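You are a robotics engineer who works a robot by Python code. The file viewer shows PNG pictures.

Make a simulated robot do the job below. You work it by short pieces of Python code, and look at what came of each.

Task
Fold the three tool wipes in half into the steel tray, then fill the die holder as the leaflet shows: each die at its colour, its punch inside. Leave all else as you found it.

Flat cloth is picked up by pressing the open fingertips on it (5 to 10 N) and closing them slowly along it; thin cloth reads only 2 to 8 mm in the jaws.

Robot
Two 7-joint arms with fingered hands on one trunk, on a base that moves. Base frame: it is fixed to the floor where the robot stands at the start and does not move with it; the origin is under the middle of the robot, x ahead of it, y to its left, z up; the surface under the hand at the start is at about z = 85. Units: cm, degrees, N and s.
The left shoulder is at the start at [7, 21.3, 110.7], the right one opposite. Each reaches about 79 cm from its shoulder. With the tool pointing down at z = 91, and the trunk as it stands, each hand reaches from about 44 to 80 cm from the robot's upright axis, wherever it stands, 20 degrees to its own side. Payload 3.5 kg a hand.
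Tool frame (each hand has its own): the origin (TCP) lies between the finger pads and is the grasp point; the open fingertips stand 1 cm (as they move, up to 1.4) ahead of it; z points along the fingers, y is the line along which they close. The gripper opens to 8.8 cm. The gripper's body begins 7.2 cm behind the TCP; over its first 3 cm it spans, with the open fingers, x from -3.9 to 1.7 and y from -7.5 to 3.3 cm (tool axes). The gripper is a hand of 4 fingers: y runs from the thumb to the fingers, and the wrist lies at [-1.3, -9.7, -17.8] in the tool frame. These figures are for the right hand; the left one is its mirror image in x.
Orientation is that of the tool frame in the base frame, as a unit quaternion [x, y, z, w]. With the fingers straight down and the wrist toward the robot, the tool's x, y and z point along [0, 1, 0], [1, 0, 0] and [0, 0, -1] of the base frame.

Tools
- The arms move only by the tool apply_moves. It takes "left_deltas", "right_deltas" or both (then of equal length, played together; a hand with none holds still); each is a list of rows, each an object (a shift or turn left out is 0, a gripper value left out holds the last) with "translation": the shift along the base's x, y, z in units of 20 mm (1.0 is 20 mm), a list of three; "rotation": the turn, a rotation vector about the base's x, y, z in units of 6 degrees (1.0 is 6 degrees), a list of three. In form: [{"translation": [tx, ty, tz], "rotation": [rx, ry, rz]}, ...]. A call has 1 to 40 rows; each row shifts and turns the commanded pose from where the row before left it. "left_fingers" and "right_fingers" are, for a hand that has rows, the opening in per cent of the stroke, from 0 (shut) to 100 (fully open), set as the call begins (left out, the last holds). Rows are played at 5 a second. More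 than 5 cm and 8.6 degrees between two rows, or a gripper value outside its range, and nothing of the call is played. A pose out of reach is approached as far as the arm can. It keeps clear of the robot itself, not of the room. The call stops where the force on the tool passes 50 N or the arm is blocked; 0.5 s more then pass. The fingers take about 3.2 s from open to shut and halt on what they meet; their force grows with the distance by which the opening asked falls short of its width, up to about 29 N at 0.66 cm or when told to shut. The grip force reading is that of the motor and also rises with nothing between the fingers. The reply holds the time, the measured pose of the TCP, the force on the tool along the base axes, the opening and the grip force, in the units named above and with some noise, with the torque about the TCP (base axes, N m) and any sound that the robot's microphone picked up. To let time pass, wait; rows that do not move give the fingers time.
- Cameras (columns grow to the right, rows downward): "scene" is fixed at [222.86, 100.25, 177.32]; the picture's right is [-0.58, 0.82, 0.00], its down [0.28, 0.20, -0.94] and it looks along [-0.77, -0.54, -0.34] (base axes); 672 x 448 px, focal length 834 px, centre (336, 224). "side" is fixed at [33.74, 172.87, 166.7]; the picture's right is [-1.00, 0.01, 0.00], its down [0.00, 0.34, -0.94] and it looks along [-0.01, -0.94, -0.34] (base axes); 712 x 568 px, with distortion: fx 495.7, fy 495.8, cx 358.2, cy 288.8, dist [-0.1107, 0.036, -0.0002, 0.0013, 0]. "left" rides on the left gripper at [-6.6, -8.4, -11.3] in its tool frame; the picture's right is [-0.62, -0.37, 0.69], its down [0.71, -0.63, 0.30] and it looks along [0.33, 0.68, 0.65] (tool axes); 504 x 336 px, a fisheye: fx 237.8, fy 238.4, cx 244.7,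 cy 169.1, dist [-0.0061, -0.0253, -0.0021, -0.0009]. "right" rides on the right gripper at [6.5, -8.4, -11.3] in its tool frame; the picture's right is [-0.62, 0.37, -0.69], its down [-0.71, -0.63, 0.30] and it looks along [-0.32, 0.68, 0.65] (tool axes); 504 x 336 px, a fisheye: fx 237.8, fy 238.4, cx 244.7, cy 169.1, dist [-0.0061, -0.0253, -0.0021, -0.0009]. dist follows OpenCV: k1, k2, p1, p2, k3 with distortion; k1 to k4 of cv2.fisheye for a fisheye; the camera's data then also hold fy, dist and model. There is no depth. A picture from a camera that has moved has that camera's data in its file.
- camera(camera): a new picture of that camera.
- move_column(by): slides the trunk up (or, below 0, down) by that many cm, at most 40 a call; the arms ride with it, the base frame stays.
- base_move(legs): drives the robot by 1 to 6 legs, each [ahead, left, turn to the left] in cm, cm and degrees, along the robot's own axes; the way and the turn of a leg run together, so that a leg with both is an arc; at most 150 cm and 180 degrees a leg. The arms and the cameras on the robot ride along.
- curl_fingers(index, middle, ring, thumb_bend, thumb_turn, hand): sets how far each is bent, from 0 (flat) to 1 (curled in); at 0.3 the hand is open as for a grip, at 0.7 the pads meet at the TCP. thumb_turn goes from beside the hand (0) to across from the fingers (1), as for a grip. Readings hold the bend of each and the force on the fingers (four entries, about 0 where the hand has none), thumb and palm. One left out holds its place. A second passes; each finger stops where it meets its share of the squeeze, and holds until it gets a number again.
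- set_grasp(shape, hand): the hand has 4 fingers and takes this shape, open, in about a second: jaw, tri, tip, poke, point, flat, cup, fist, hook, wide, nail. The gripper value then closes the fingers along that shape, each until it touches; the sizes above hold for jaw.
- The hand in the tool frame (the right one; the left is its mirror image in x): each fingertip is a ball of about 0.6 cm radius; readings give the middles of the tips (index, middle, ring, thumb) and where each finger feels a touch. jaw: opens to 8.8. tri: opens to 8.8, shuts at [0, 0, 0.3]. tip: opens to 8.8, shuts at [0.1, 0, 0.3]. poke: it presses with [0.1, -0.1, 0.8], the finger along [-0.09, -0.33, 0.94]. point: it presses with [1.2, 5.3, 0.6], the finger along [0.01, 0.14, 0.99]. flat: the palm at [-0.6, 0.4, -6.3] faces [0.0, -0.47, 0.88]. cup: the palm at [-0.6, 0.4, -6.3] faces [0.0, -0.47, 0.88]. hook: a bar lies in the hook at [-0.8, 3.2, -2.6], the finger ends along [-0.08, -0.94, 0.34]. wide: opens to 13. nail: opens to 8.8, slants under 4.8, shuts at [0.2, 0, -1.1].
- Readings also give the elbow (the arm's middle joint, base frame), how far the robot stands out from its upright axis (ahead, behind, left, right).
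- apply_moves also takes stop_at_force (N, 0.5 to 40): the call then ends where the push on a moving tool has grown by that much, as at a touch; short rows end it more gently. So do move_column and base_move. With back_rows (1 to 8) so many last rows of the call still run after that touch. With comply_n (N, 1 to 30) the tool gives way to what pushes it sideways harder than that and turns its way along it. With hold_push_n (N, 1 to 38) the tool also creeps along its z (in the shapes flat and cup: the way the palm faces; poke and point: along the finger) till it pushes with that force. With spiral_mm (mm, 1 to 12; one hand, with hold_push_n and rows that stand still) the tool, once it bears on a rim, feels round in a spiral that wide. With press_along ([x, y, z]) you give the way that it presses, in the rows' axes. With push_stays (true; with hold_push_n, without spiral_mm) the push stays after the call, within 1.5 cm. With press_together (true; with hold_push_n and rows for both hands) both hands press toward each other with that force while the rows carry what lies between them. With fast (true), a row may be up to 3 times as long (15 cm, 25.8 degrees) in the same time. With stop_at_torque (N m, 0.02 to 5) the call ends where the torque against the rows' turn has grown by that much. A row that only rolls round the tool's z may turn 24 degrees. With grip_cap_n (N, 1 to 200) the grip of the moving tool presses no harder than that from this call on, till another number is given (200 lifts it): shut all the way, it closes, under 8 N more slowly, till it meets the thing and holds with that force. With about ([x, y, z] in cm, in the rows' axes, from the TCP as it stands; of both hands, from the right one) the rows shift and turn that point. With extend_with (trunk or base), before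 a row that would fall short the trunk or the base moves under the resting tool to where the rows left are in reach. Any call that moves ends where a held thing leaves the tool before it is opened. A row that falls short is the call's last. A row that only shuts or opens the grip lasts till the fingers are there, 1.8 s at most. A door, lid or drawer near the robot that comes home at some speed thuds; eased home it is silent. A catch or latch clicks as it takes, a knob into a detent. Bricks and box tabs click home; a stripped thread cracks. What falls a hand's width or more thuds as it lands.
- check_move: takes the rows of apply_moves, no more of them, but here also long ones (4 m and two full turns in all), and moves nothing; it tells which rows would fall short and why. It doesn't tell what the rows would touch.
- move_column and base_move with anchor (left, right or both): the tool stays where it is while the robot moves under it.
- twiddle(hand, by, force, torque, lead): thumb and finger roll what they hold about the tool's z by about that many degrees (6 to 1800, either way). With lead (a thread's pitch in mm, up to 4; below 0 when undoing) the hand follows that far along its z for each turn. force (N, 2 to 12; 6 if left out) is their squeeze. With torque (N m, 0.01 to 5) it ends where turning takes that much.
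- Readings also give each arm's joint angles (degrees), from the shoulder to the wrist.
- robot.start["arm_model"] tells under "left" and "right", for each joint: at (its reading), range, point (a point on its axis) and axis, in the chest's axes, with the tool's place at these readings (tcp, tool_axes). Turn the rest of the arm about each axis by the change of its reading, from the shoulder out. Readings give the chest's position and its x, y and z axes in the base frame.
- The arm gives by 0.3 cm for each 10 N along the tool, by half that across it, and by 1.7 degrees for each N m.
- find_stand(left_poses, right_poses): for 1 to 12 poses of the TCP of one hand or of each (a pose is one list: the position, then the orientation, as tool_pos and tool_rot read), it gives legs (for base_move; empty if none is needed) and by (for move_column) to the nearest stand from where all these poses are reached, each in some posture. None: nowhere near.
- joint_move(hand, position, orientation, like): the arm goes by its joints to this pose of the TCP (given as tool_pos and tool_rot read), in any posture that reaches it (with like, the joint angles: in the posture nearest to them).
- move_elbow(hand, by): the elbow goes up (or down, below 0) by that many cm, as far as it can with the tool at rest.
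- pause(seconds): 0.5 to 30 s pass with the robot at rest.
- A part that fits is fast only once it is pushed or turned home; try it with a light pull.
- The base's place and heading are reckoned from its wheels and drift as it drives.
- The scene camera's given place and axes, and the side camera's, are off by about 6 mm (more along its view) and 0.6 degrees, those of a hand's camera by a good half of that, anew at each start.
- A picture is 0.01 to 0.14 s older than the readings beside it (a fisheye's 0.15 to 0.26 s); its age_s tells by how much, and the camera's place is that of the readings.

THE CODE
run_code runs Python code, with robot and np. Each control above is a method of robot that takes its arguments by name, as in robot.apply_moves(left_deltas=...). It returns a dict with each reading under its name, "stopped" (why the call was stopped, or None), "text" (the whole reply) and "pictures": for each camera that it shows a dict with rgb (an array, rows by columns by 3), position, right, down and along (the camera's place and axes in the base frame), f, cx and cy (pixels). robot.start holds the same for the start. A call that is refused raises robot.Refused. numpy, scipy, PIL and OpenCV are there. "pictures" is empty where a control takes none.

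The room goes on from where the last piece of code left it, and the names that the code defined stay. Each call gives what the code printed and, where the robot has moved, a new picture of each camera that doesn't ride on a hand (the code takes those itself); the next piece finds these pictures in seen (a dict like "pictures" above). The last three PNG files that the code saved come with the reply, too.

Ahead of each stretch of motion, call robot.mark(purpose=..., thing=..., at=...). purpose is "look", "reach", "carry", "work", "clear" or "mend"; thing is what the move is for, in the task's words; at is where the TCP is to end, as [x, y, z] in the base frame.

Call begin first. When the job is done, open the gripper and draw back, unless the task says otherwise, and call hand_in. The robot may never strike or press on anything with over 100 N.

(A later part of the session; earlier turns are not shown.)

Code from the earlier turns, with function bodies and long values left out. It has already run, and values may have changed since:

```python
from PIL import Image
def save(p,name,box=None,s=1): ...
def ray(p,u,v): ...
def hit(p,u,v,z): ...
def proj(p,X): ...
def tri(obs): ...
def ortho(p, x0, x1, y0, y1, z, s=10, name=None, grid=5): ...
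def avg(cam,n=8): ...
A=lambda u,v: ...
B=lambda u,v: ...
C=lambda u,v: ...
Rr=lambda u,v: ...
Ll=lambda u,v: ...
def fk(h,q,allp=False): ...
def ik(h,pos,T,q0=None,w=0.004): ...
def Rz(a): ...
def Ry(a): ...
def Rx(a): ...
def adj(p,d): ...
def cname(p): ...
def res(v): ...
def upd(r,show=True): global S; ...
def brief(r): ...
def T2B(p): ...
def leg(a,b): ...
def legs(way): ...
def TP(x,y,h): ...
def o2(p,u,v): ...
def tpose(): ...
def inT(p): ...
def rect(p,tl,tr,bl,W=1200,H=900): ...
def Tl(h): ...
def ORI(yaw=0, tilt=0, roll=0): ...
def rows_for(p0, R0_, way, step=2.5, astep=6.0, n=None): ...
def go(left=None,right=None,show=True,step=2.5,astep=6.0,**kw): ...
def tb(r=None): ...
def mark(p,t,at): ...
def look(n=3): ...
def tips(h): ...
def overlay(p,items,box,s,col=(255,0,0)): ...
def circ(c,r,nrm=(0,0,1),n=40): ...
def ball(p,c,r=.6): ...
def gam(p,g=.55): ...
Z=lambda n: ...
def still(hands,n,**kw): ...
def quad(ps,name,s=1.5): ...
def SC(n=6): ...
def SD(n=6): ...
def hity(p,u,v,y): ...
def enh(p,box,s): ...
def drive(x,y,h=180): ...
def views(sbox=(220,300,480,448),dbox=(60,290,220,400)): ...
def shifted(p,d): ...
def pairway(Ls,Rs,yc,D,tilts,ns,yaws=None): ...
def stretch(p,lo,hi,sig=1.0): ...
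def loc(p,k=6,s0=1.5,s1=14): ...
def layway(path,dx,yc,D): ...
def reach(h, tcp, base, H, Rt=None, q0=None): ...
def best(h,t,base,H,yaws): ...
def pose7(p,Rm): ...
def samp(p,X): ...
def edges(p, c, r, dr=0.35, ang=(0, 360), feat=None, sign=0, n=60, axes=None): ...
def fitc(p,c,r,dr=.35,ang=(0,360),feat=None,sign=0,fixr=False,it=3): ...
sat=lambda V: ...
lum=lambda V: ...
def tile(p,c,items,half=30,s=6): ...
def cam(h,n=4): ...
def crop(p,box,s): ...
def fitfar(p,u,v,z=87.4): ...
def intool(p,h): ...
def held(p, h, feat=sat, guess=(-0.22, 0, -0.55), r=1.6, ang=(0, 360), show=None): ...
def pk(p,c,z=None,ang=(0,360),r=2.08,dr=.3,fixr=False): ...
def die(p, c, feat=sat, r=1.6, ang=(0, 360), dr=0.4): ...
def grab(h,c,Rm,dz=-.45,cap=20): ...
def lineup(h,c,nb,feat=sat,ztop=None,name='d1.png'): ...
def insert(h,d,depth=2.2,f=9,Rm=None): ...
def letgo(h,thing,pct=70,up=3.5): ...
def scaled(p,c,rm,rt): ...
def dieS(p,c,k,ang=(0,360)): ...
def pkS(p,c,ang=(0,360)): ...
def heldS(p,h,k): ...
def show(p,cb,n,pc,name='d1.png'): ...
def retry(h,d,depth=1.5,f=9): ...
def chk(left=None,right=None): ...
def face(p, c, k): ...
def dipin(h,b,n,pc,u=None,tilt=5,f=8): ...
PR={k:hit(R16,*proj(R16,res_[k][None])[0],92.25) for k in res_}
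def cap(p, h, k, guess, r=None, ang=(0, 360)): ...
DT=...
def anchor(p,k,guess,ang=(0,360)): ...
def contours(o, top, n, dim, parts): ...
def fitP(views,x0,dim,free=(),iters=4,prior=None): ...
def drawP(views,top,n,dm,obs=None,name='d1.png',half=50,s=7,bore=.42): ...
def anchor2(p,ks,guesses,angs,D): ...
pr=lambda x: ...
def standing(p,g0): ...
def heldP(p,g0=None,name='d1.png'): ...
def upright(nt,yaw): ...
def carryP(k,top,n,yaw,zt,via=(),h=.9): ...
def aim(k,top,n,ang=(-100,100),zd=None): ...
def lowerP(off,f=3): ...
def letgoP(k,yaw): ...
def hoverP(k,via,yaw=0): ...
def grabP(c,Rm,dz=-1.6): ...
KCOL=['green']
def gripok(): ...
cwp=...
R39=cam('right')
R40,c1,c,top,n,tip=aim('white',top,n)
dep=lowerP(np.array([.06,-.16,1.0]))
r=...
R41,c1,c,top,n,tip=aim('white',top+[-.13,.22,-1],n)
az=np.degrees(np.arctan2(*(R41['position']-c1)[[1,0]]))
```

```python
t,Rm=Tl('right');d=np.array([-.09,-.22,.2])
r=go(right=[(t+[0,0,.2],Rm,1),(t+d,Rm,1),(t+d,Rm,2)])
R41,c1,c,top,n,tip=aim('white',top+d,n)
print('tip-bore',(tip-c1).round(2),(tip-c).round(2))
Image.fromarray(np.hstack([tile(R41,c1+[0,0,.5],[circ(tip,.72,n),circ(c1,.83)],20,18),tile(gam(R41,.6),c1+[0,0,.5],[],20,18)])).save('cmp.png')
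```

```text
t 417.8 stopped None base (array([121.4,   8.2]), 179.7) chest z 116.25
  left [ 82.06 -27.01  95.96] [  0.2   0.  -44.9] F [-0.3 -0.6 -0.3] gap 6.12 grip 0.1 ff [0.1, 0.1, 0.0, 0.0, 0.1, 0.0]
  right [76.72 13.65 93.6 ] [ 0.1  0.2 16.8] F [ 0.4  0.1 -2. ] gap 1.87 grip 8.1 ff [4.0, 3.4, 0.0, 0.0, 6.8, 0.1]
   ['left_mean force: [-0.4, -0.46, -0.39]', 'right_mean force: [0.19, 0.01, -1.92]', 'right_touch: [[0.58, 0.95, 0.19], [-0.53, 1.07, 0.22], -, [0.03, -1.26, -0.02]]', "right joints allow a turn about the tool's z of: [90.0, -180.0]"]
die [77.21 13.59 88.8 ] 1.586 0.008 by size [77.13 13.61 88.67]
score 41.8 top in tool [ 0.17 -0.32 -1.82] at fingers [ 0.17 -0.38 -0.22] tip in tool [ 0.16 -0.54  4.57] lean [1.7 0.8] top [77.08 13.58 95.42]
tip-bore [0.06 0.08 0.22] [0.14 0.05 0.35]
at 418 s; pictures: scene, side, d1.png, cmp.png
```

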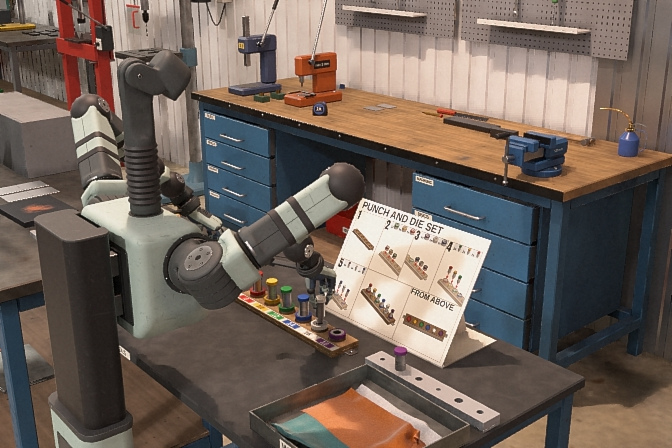

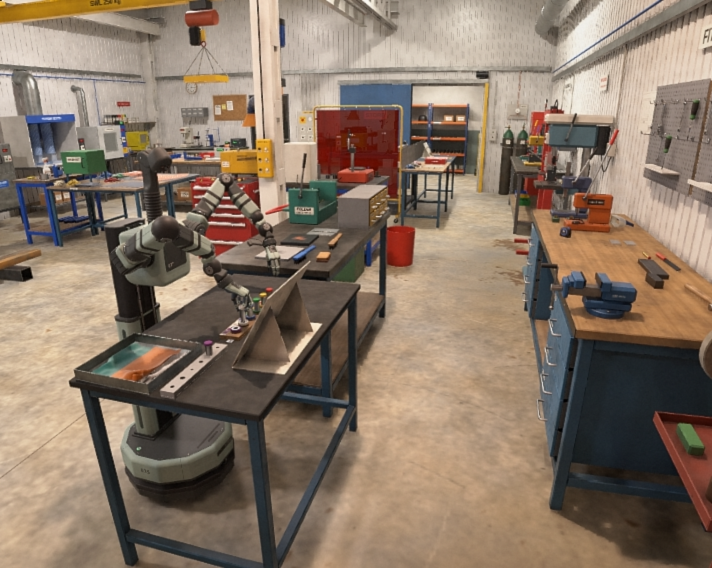

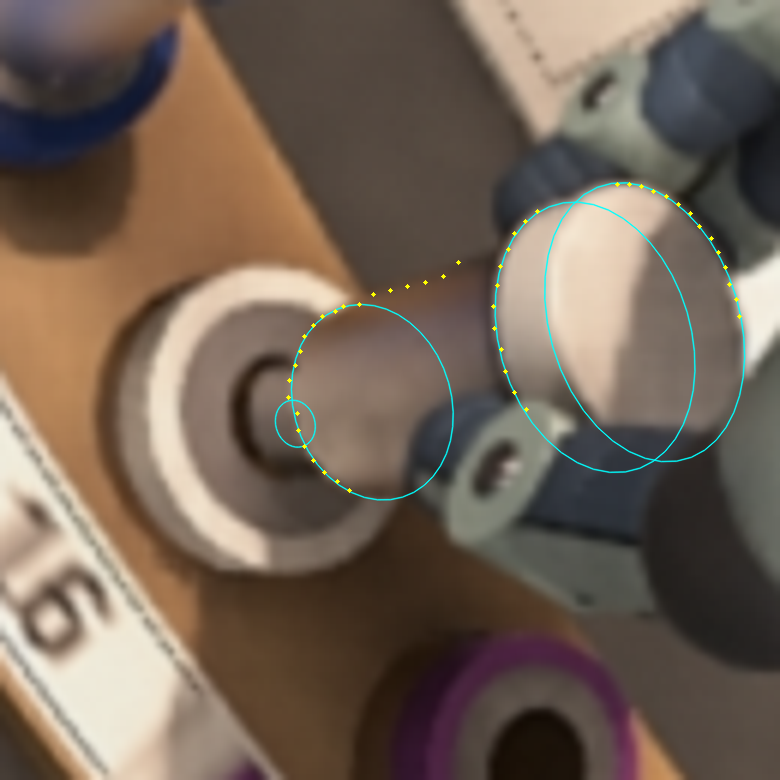

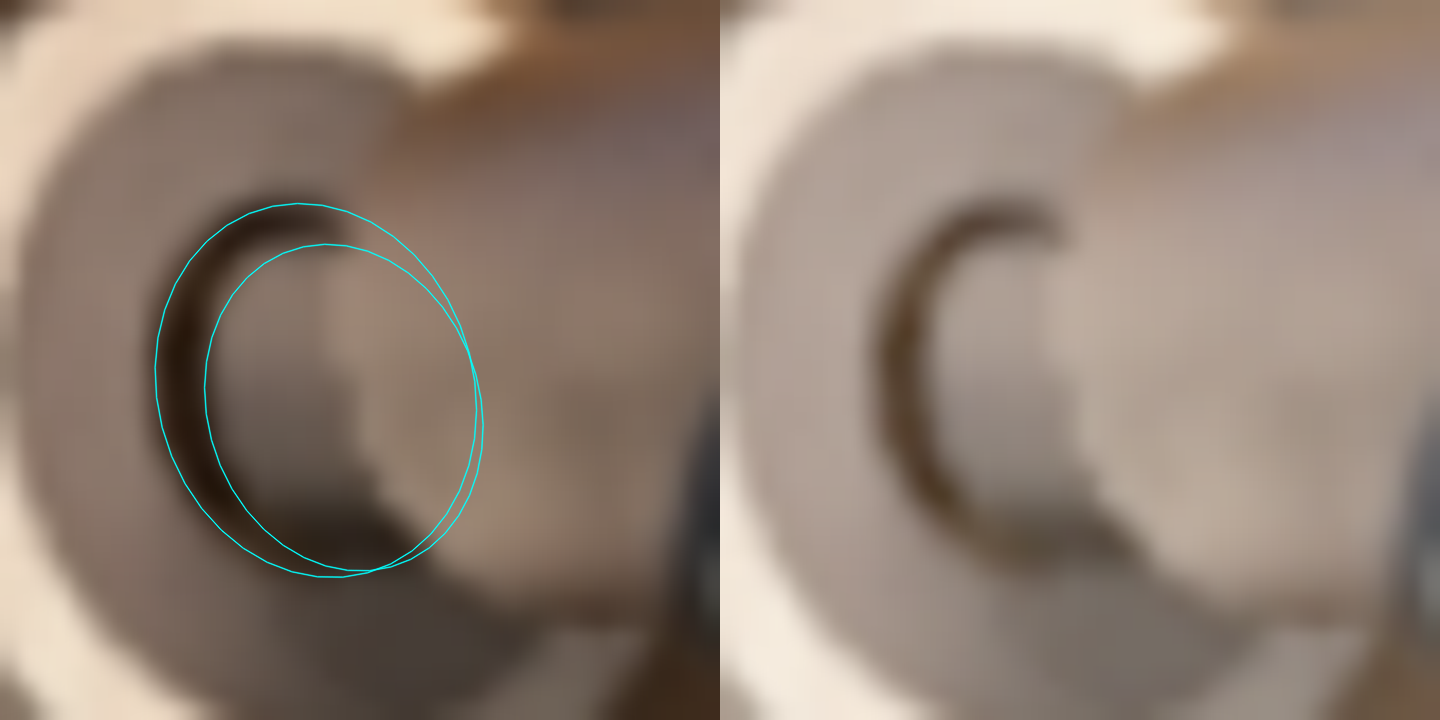

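```python
dep=lowerP(np.array([.0,.11,.22]))
R41=cam('right',6)
Image.fromarray(tile(R41,c+[0,0,2.5],[],60,6)).save('d1.png')
if 1.55<dep<2.1:
    r=letgoP('white',17)
    KCOL[0]='purple';PR['purple']=np.array([76.48,40.15,92.3])
    R42,cpp=hoverP('purple',[(np.array([77,18,97]),ORI(15),2),(PR['purple']+[0,-3,4.4],ORI(4),6)],yaw=3)
    print(cpp-PR['purple'])
```

```text
t 420.7 stopped stopped in row 12 (right hand): the force on the tool changed by as much as was asked; the commanded pose now lies on the row's line, as far along as the tool got base (array([121.4,   8.2]), 179.7) chest z 116.25
  left [ 82.05 -27.02  95.95] [  0.2   0.  -44.9] F [-0.1 -0.4 -0.5] gap 6.12 grip 0.1 ff [0.0, 0.1, 0.1, 0.0, 0.0, 0.1]
  right [76.64 13.54 91.69] [ 0.3  0.2 16.8] F [ 0.5 -0.1 -1.2] gap 1.9 grip 7.8 ff [3.8, 3.4, 0.0, 0.0, 6.8, 0.0]
   ['right_touch: [[0.5, 1.01, 0.13], [-0.59, 1.12, 0.19], -, [-0.06, -1.16, 0.11]]', "right joints allow a turn about the tool's z of: [100.0, -180.0]", "stopped in row 12 (right hand): the force on the tool changed by as much as was asked; the commanded pose now lies on the row's line, as far along as the tool got"]
sank [0.08 0.12 1.91] tip depth 1.69
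t 423.0 stopped None base (array([121.4,   8.2]), 179.7) chest z 116.25
  left [ 82.09 -27.01  95.97] [  0.1   0.1 -44.9] F [-0.  -0.6 -0.4] gap 6.12 grip 0.0 ff [0.0, 0.1, 0.0, 0.0, 0.1, 0.1]
  right [76.68 13.55 96.04] [ 0.2  0.1 16.8] F [ 0.3  0.3 -0.2] gap 4.51 grip 0.1 ff [0.1, 0.0, 0.0, 0.0, 0.0, 0.1]
   ["right joints allow a turn about the tool's z of: [90.0, -180.0]"]
['every row is in reach']
t 426.1 stopped None base (array([121.4,   8.2]), 179.7) chest z 116.31
  left [ 82.08 -26.89  96.  ] [  0.1   0.1 -44.9] F [-0.2 -0.5 -0.2] gap 6.12 grip 0.1 ff [0.0, 0.0, 0.1, 0.0, 0.0, 0.0]
  right [76.26 40.49 94.88] [-0.  -0.4  3.4] F [0.1 0.2 0.2] gap 4.51 grip 0.0 ff [0.0, 0.0, 0.0, 0.0, 0.1, 0.0]
   ["right joints allow a turn about the tool's z of: [250.0, -210.0]"]
 top [76.51 40.16 92.37] lean [ 0. -0.] tip [76.51 40.16 85.97] dim [1.4  0.7  1.2  4.6  0.31 6.4 ] res px 0.11
 top [76.51 40.16 92.37] lean [0. 0.] tip [76.51 40.16 85.97] dim [1.4  0.7  1.2  4.6  0.31 6.4 ] res px 0.11
[0.02817749 0.00996947 0.06826775]
at 426 s; pictures: scene, side, d1.png, cmp.png
```

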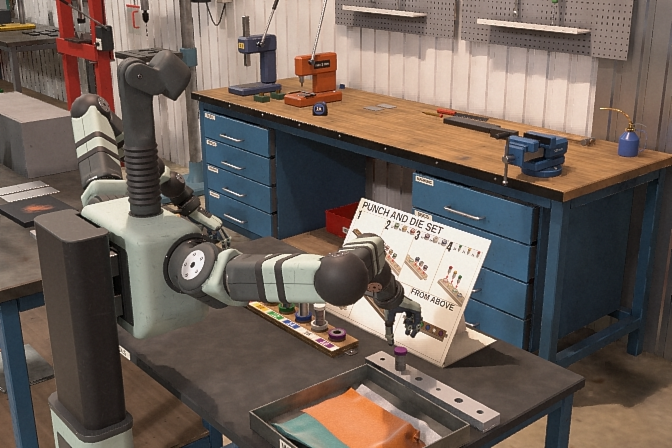

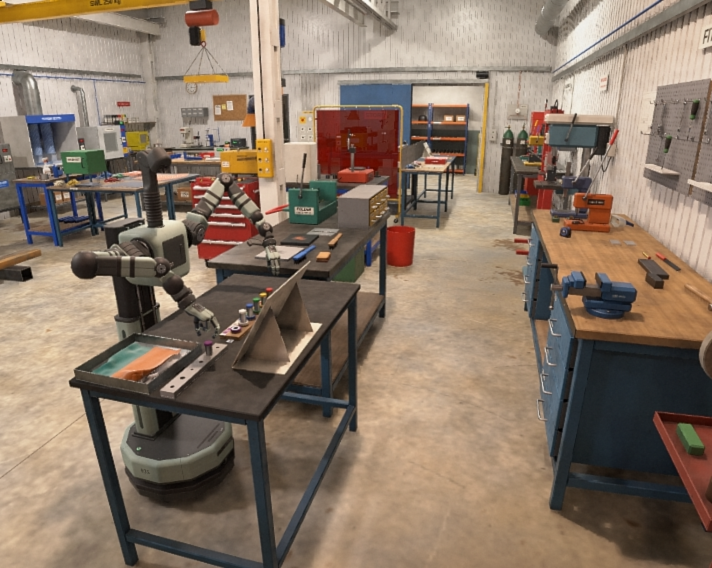

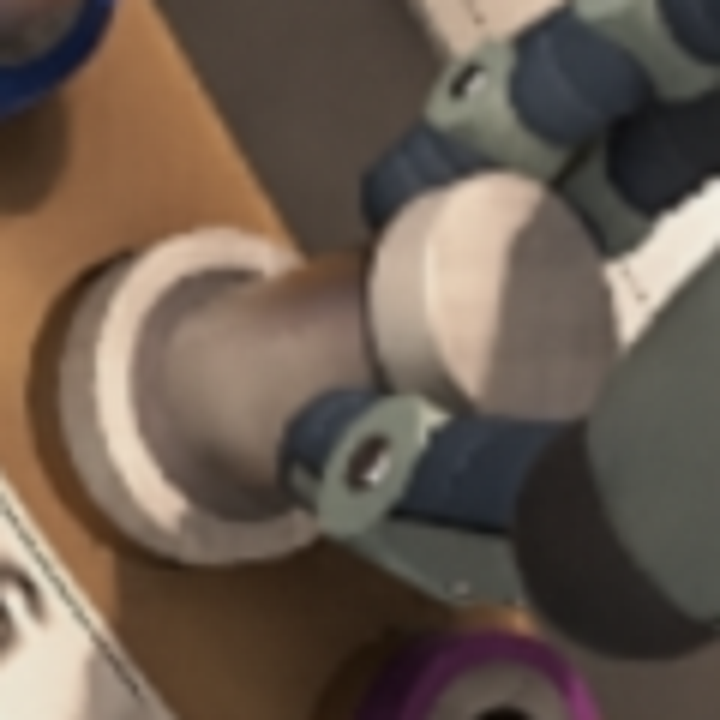

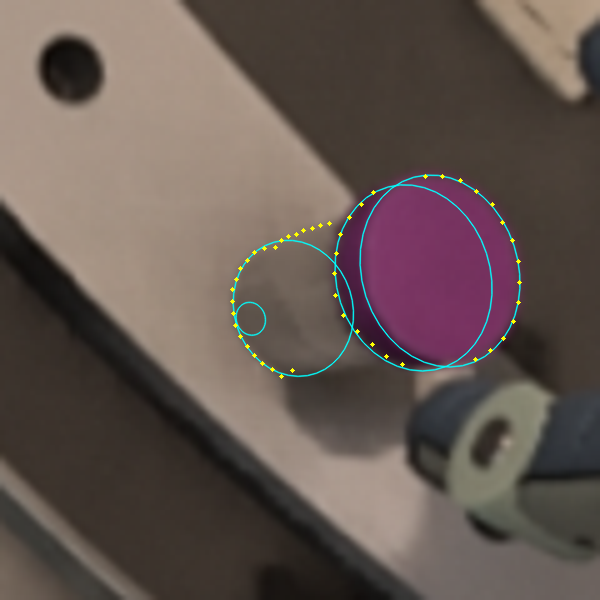

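```python
r=grabP(cpp+[0,.08,0],ORI(3))
R43=cam('right');top,n=heldP(R43,name='l1.png')
assert not r['stopped'] and gripok() and np.linalg.norm(top-cpp)<.6
DT['purple']=np.array([77.05,20.02,88.8])
top,n=carryP('purple',top,n,10,96.3,h=.6)
R44,c1,c,top,n,tip=aim('purple',top,n)
print('tip-bore',(tip-c1).round(2),(tip-c).round(2))
Image.fromarray(tile(R44,c1+[0,0,.7],[circ(tip,.81,n),circ(c1,.93)],24,15)).save('cmp.png')
```

```text
t 428.4 stopped None base (array([121.4,   8.2]), 179.7) chest z 116.31
  left [ 82.09 -26.89  96.  ] [  0.1   0.1 -44.9] F [-0.2 -0.5 -0.3] gap 6.12 grip 0.2 ff [0.0, 0.1, 0.0, 0.1, 0.0, 0.0]
  right [76.43 40.69 90.77] [-0.1  0.2  2.9] F [-0.1  0.1  0. ] gap 4.51 grip 0.0 ff [0.1, 0.1, 0.1, 0.0, 0.0, 0.0]
   ["right joints allow a turn about the tool's z of: [250.0, -210.0]"]
t 431.0 stopped None base (array([121.4,   8.2]), 179.7) chest z 116.31
  left [ 82.07 -26.87  96.  ] [  0.1   0.1 -44.9] F [-0.2 -0.5 -0.3] gap 6.12 grip 0.0 ff [0.0, 0.0, 0.0, 0.0, 0.0, 0.0]
  right [76.4  40.69 90.7 ] [-0.1  0.2  2.9] F [-0.4  0.1  0. ] gap 1.94 grip 5.7 ff [3.0, 2.0, 0.0, 0.1, 4.3, 0.0]
   ['left_mean force: [-0.35, -0.38, -0.22]', 'right_mean force: [-0.05, 0.13, 0.01]', 'right_touch: [[0.67, 1.18, 0.14], [-0.39, 1.21, 0.25], -, [0.08, -1.26, 0.01]]', "right joints allow a turn about the tool's z of: [250.0, -210.0]"]
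[[ 0.8   1.46  0.22]
 [-0.77  1.39  0.27]
 [-2.14 -0.47 -5.3 ]
 [ 0.02 -1.75  0.22]]
score 40.6 top in tool [ 0.55 -0.33 -1.78] at fingers [ 0.51 -0.33 -0.18] tip in tool [ 0.39 -0.34  4.62] lean [-0.2  1.3] top [76.77 40.16 92.48]
['every row is in reach']
t 435.1 stopped None base (array([121.4,   8.2]), 179.7) chest z 116.32
  left [ 82.06 -26.98  95.97] [  0.2   0.  -44.9] F [-0.2 -0.4 -0.4] gap 6.12 grip 0.1 ff [0.1, 0.0, 0.0, 0.0, 0.0, 0.0]
  right [76.6  20.48 94.09] [-1.6  0.2  9.9] F [ 0.   0.3 -2.2] gap 1.68 grip 7.8 ff [5.1, 4.3, 0.0, 0.0, 7.6, 0.0]
   ['left_mean force: [-0.39, -0.32, -0.42]', 'right_mean force: [0.1, -0.08, -2.27]', 'right_touch: [[0.7, 1.21, 0.13], [-0.36, 1.0, 0.24], -, [0.02, -1.32, -0.13]]', "right joints allow a turn about the tool's z of: [220.0, -190.0]"]
[[ 0.68  1.44  0.39]
 [-0.73  1.18  0.22]
 [-2.04 -0.41 -5.49]
 [ 0.03 -1.59  0.26]]
die [77.09 20.01 88.8 ] 1.588 0.008 by size [77.03 20.04 88.69]
score 39.9 top in tool [ 0.59 -0.32 -1.75] at fingers [ 0.53 -0.36 -0.15] tip in tool [ 0.38 -0.47  4.64] lean [0.9 0.5] top [77.02 20.01 95.86]
tip-bore [0.04 0.05 0.66] [0.09 0.02 0.76]
at 435 s; pictures: scene, side, l1.png, d1.png, cmp.png
```

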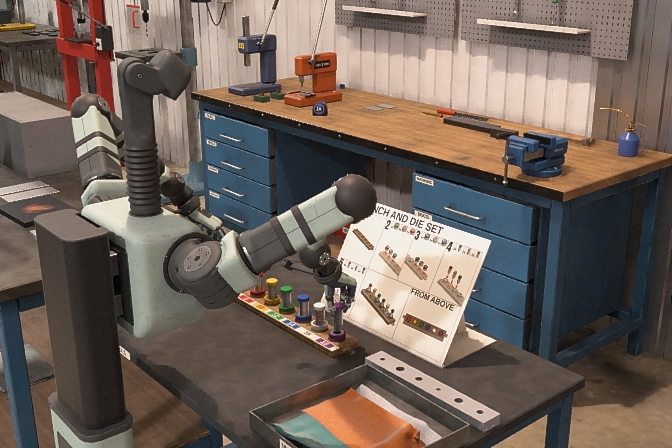

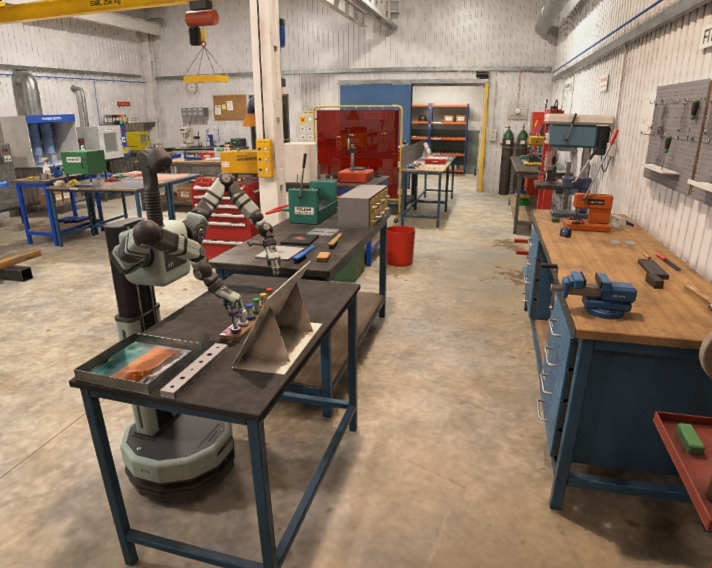

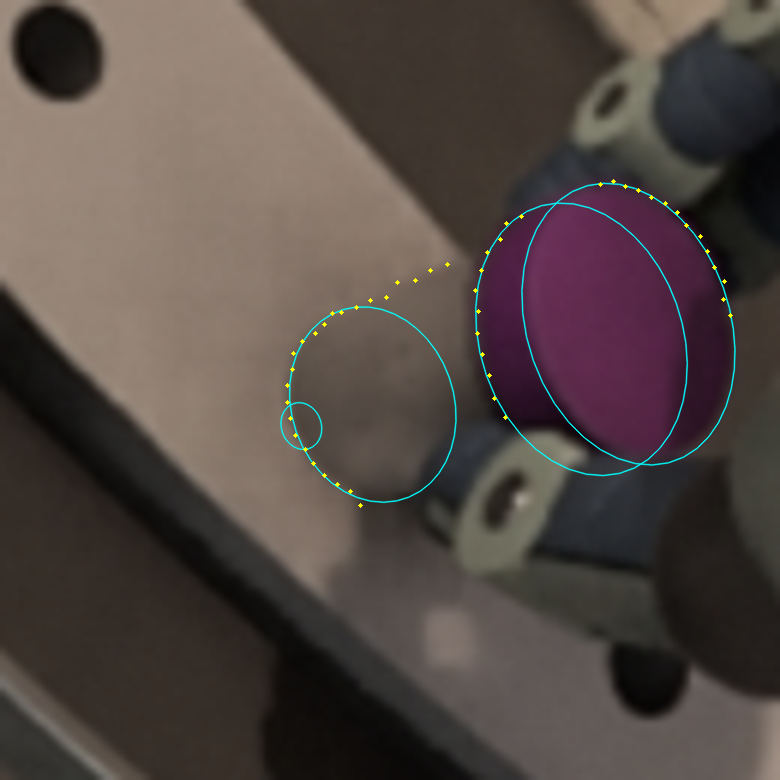

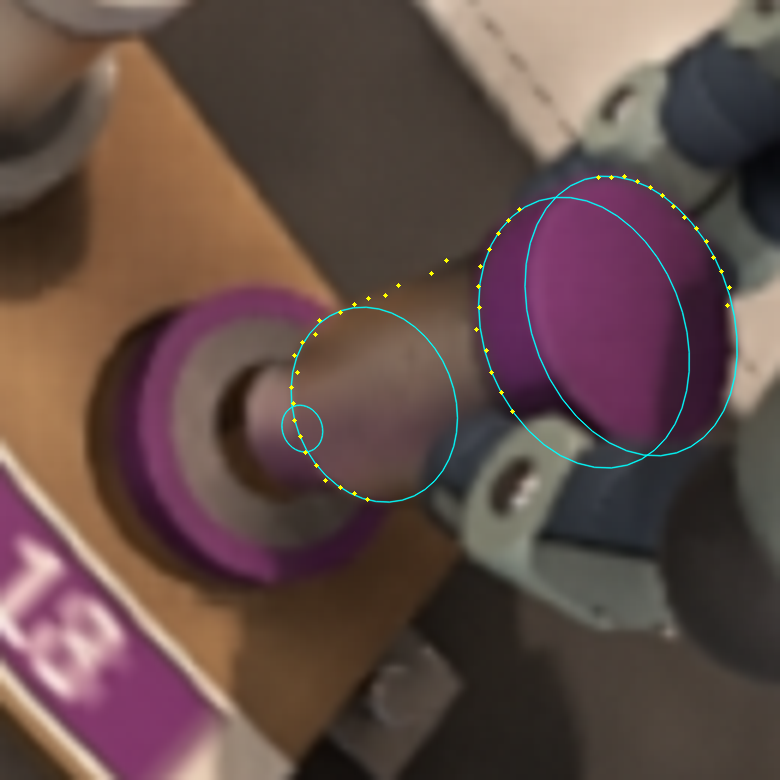

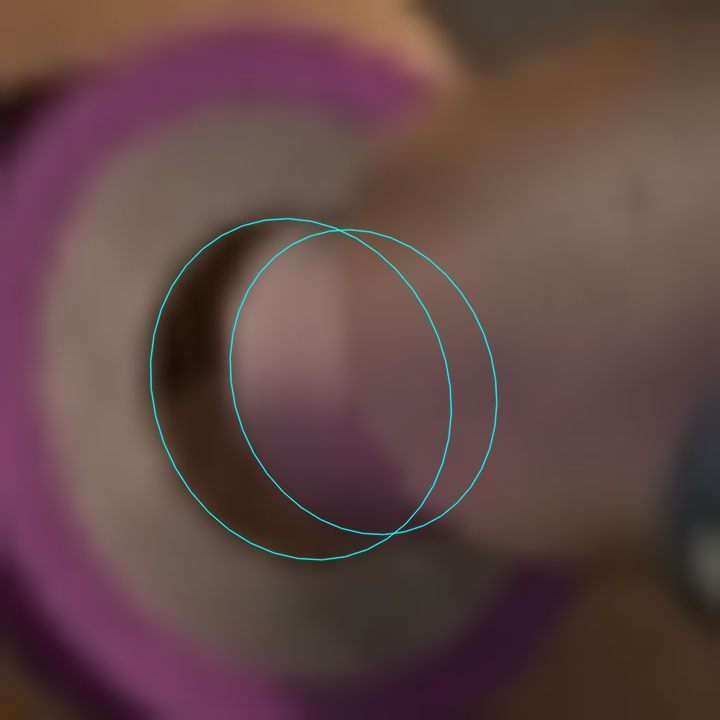

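```python
dep=lowerP(np.array([.04,.07,.68]))
R45=cam('right',6)
Image.fromarray(tile(R45,c+[0,0,2.5],[],60,6)).save('d1.png')
if 1.55<dep<2.1:
    r=letgoP('purple',10)
    R46=cam('right',6);save(R46,'l1.png',None,2.2)
```

```text
t 438.0 stopped stopped in row 12 (right hand): the force on the tool changed by as much as was asked; the commanded pose now lies on the row's line, as far along as the tool got base (array([121.4,   8.2]), 179.7) chest z 116.31
  left [ 82.03 -26.98  95.95] [  0.2   0.  -44.9] F [-0.3 -0.5 -0.3] gap 6.12 grip 0.0 ff [0.1, 0.0, 0.0, 0.0, 0.2, 0.0]
  right [76.53 20.46 91.72] [-1.6  0.   9.9] F [ 0.2 -0.1 -2.1] gap 1.63 grip 7.9 ff [5.2, 3.3, 0.0, 0.0, 7.6, 0.1]
   ['right_touch: [[0.63, 1.1, 0.34], [-0.4, 0.92, 0.34], -, [0.07, -1.23, 0.09]]', "right joints allow a turn about the tool's z of: [220.0, -190.0]", "stopped in row 12 (right hand): the force on the tool changed by as much as was asked; the commanded pose now lies on the row's line, as far along as the tool got"]
sank [0.07 0.03 2.37] tip depth 1.69
t 440.1 stopped None base (array([121.4,   8.2]), 179.7) chest z 116.32
  left [ 82.08 -26.99  95.97] [  0.1   0.1 -44.9] F [-0.4 -0.6 -0.6] gap 6.12 grip 0.0 ff [0.0, 0.0, 0.0, 0.1, 0.0, 0.0]
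  right [76.61 20.41 96.03] [-0.   0.2  9.9] F [-0.1  0.1 -0.2] gap 4.56 grip 0.0 ff [0.0, 0.0, 0.0, 0.0, 0.0, 0.0]
   ["right joints allow a turn about the tool's z of: [220.0, -190.0]"]
at 440 s; pictures: scene, side, d1.png, l1.png
```

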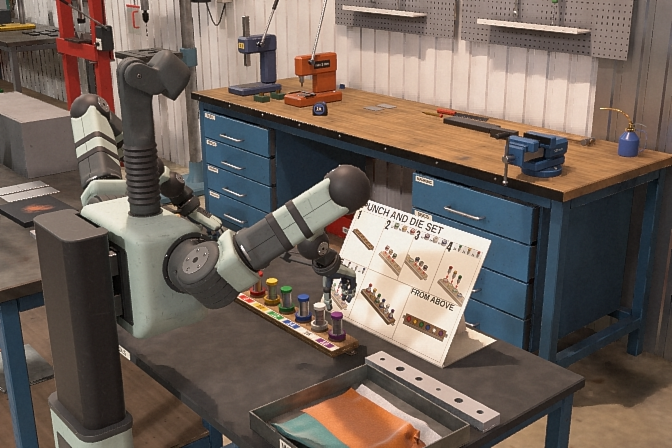

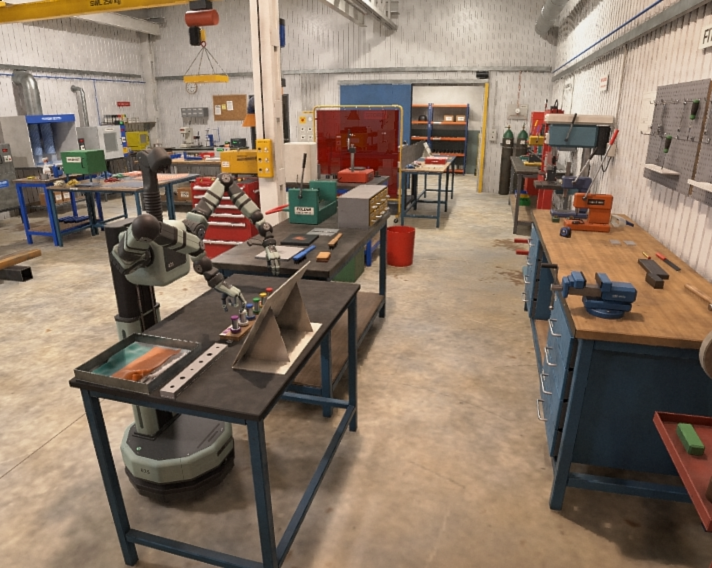

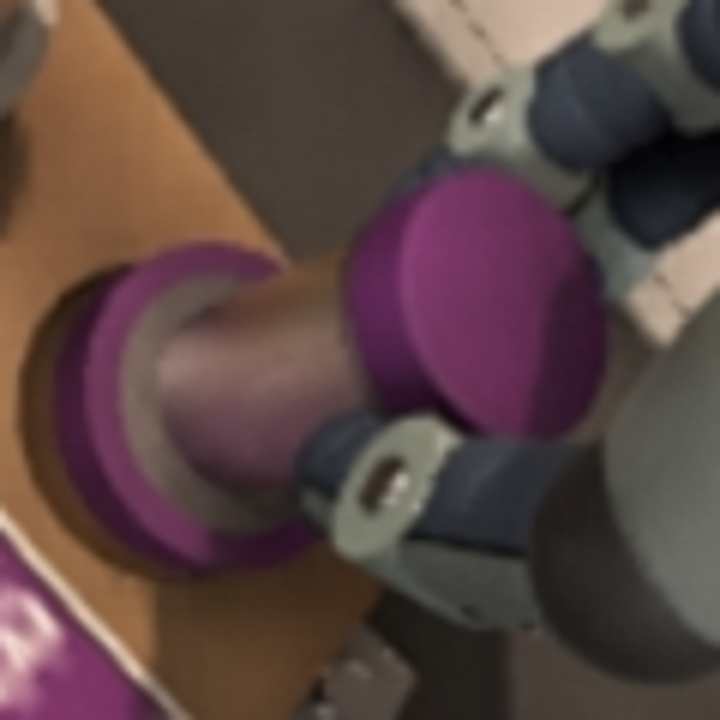

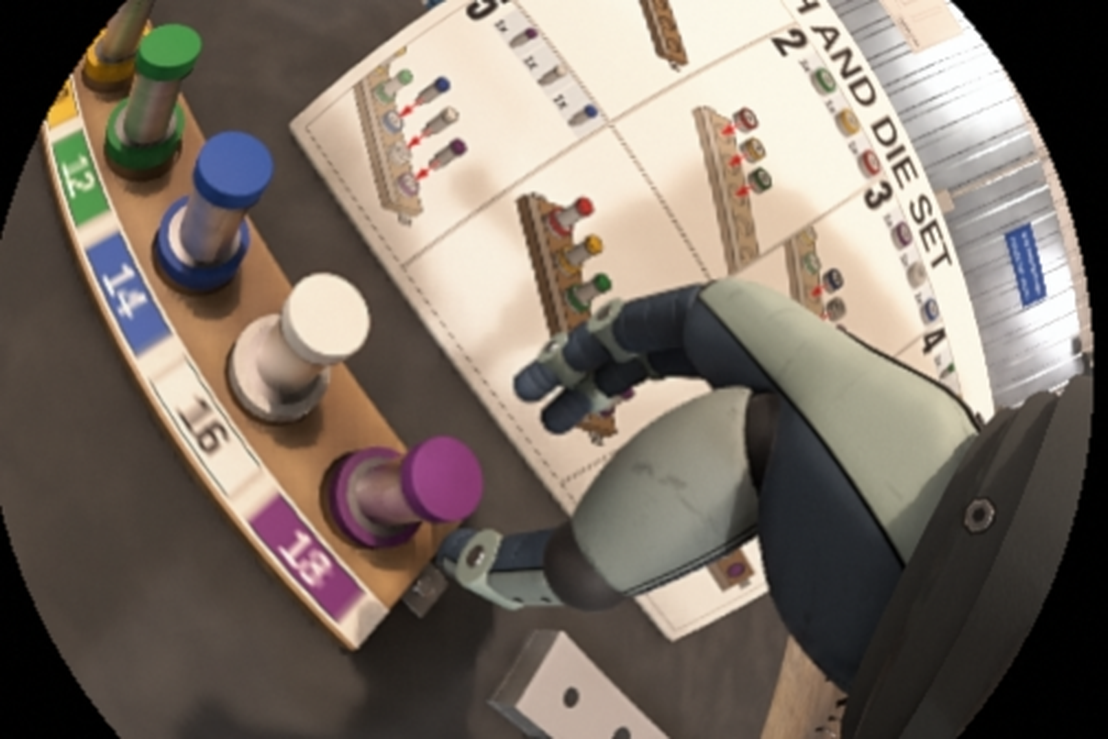

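```python
wr=[(np.array([77.5,22,101]),ORI(9),2),(np.array([84,32,109]),ORI(0),4)]
wl=[(np.array([82.5,-27,100]),ORI(-40),2),(np.array([84,-25,109]),ORI(-25),4)]
assert chk(wl,wr)
mark('clear','die holder',[84,32,109])
r=go(left=wl+[(wl[-1][0],wl[-1][1],1)],right=wr+[(wr[-1][0],wr[-1][1],1)],left_fingers=100,right_fingers=100)
Lf,Rf=look(6);scf=SC(6);sdf=SD(6)
quad([(Lf,Rf)],'l1.png',1.5)
Image.fromarray(crop(scf,(220,255,520,448),4)).save('d1.png')
Image.fromarray(crop(sdf,(60,270,330,420),4)).save('cmp.png')
```

```text
['every row is in reach']
t 442.6 stopped None base (array([121.4,   8.2]), 179.7) chest z 116.29
  left [ 84.01 -24.96 109.05] [ -0.1  -0.1 -25.1] F [-0.2 -0.3 -0.3] gap 8.23 grip 0.0 ff [0.0, 0.0, 0.0, 0.0, 0.0, 0.0]
  right [ 83.96  32.06 108.92] [-0.  -0.4  0.2] F [ 0.  -0.1 -0.2] gap 8.69 grip 0.1 ff [0.0, 0.0, 0.0, 0.1, 0.1, 0.1]
   ["left joints allow a turn about the tool's z of: [140.0, -30.0]", "right joints allow a turn about the tool's z of: [0.0, -190.0]"]
at 443 s; pictures: scene, side, l1.png, d1.png, cmp.png
```

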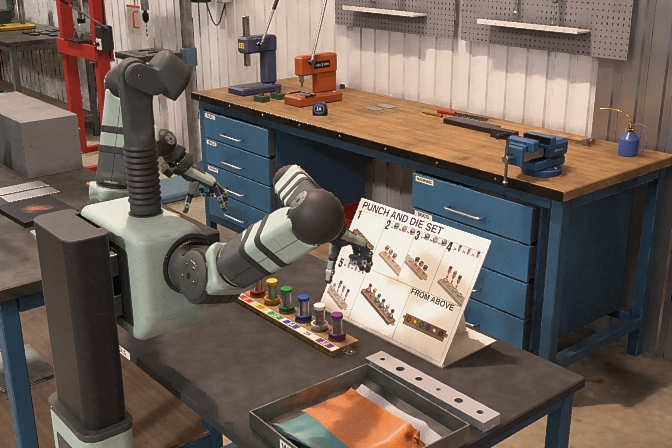

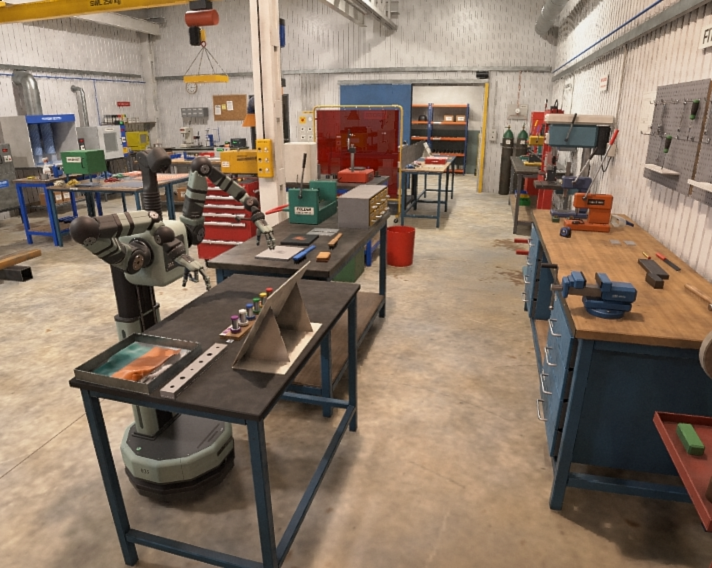

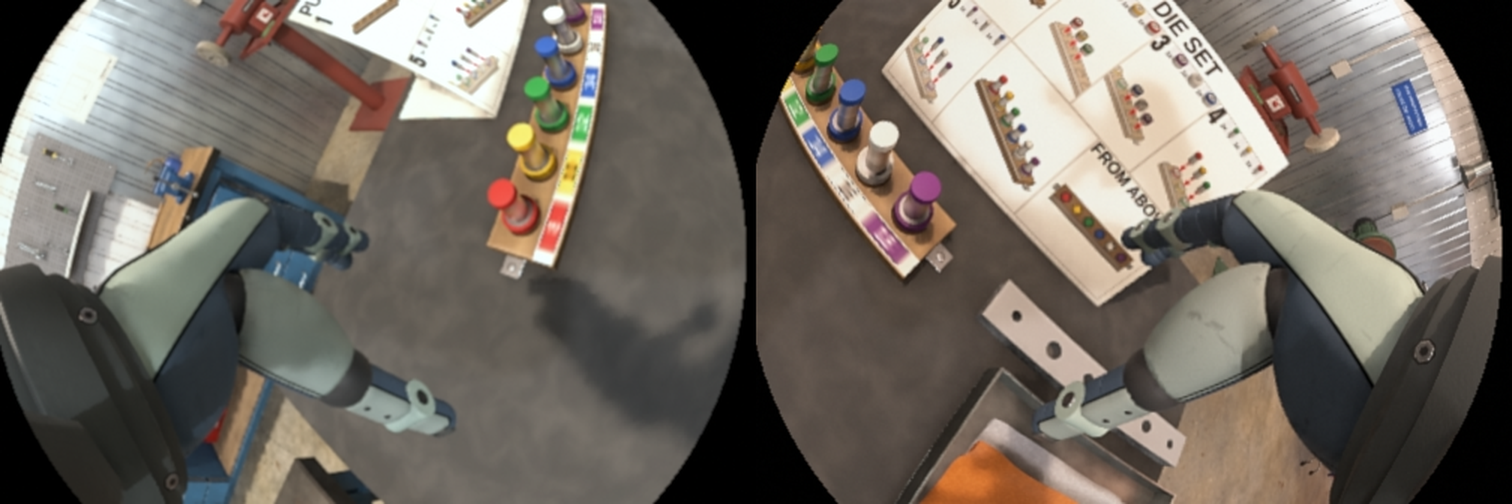

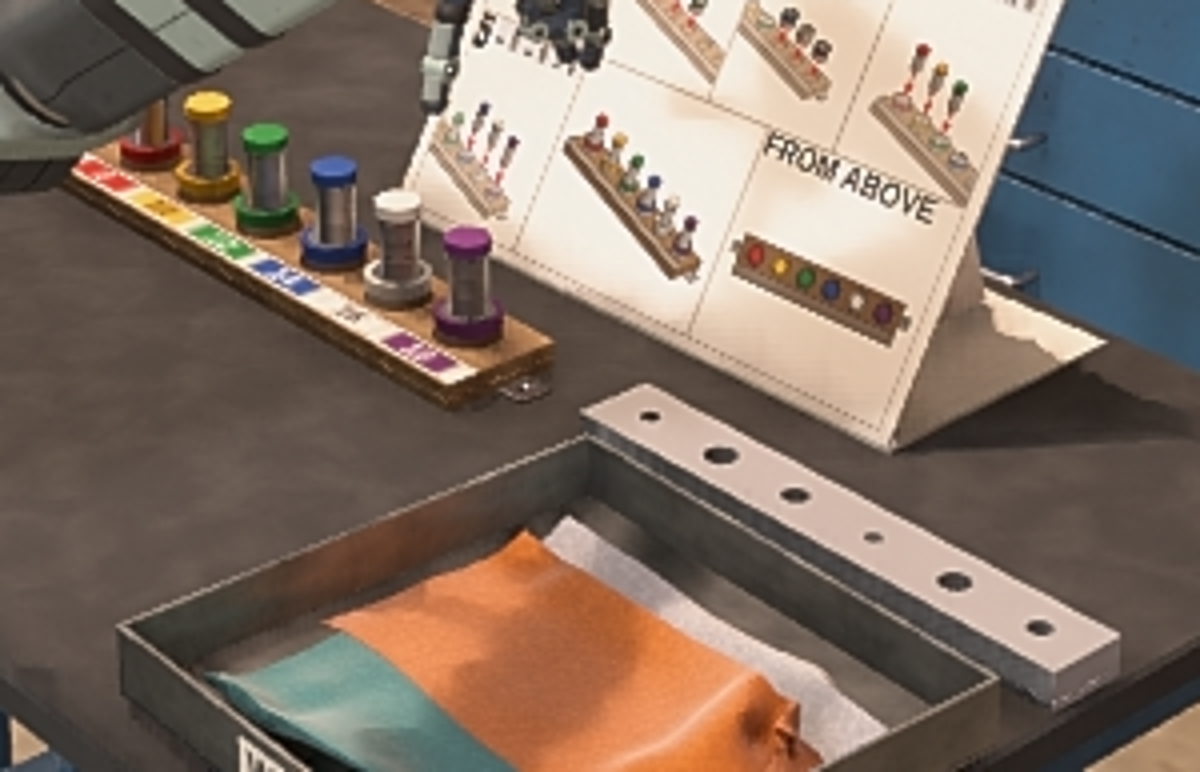

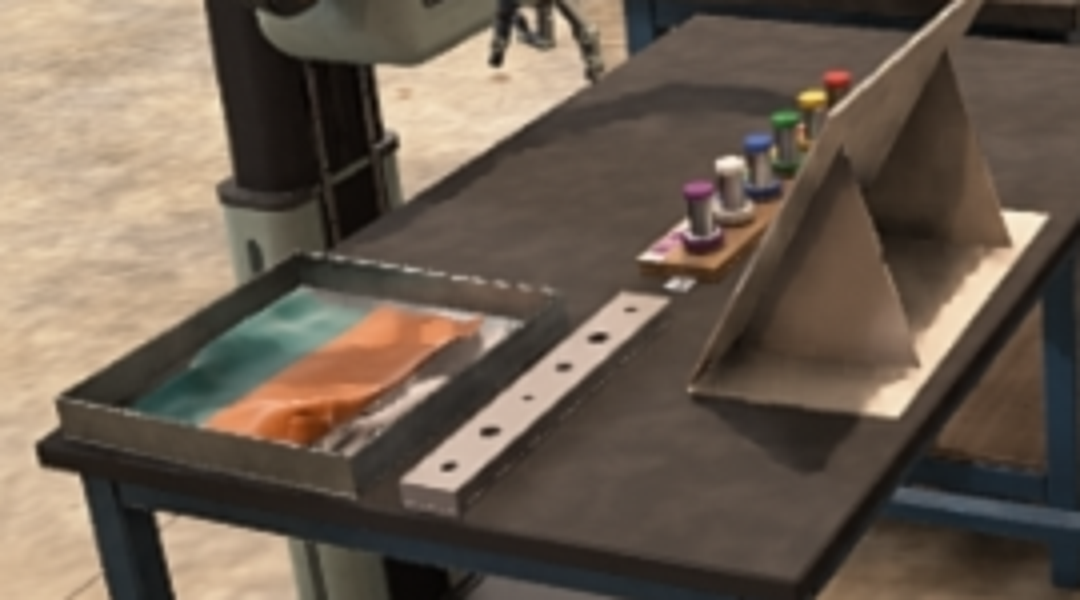

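Request:
hand_in()

```text
Handed in.
```

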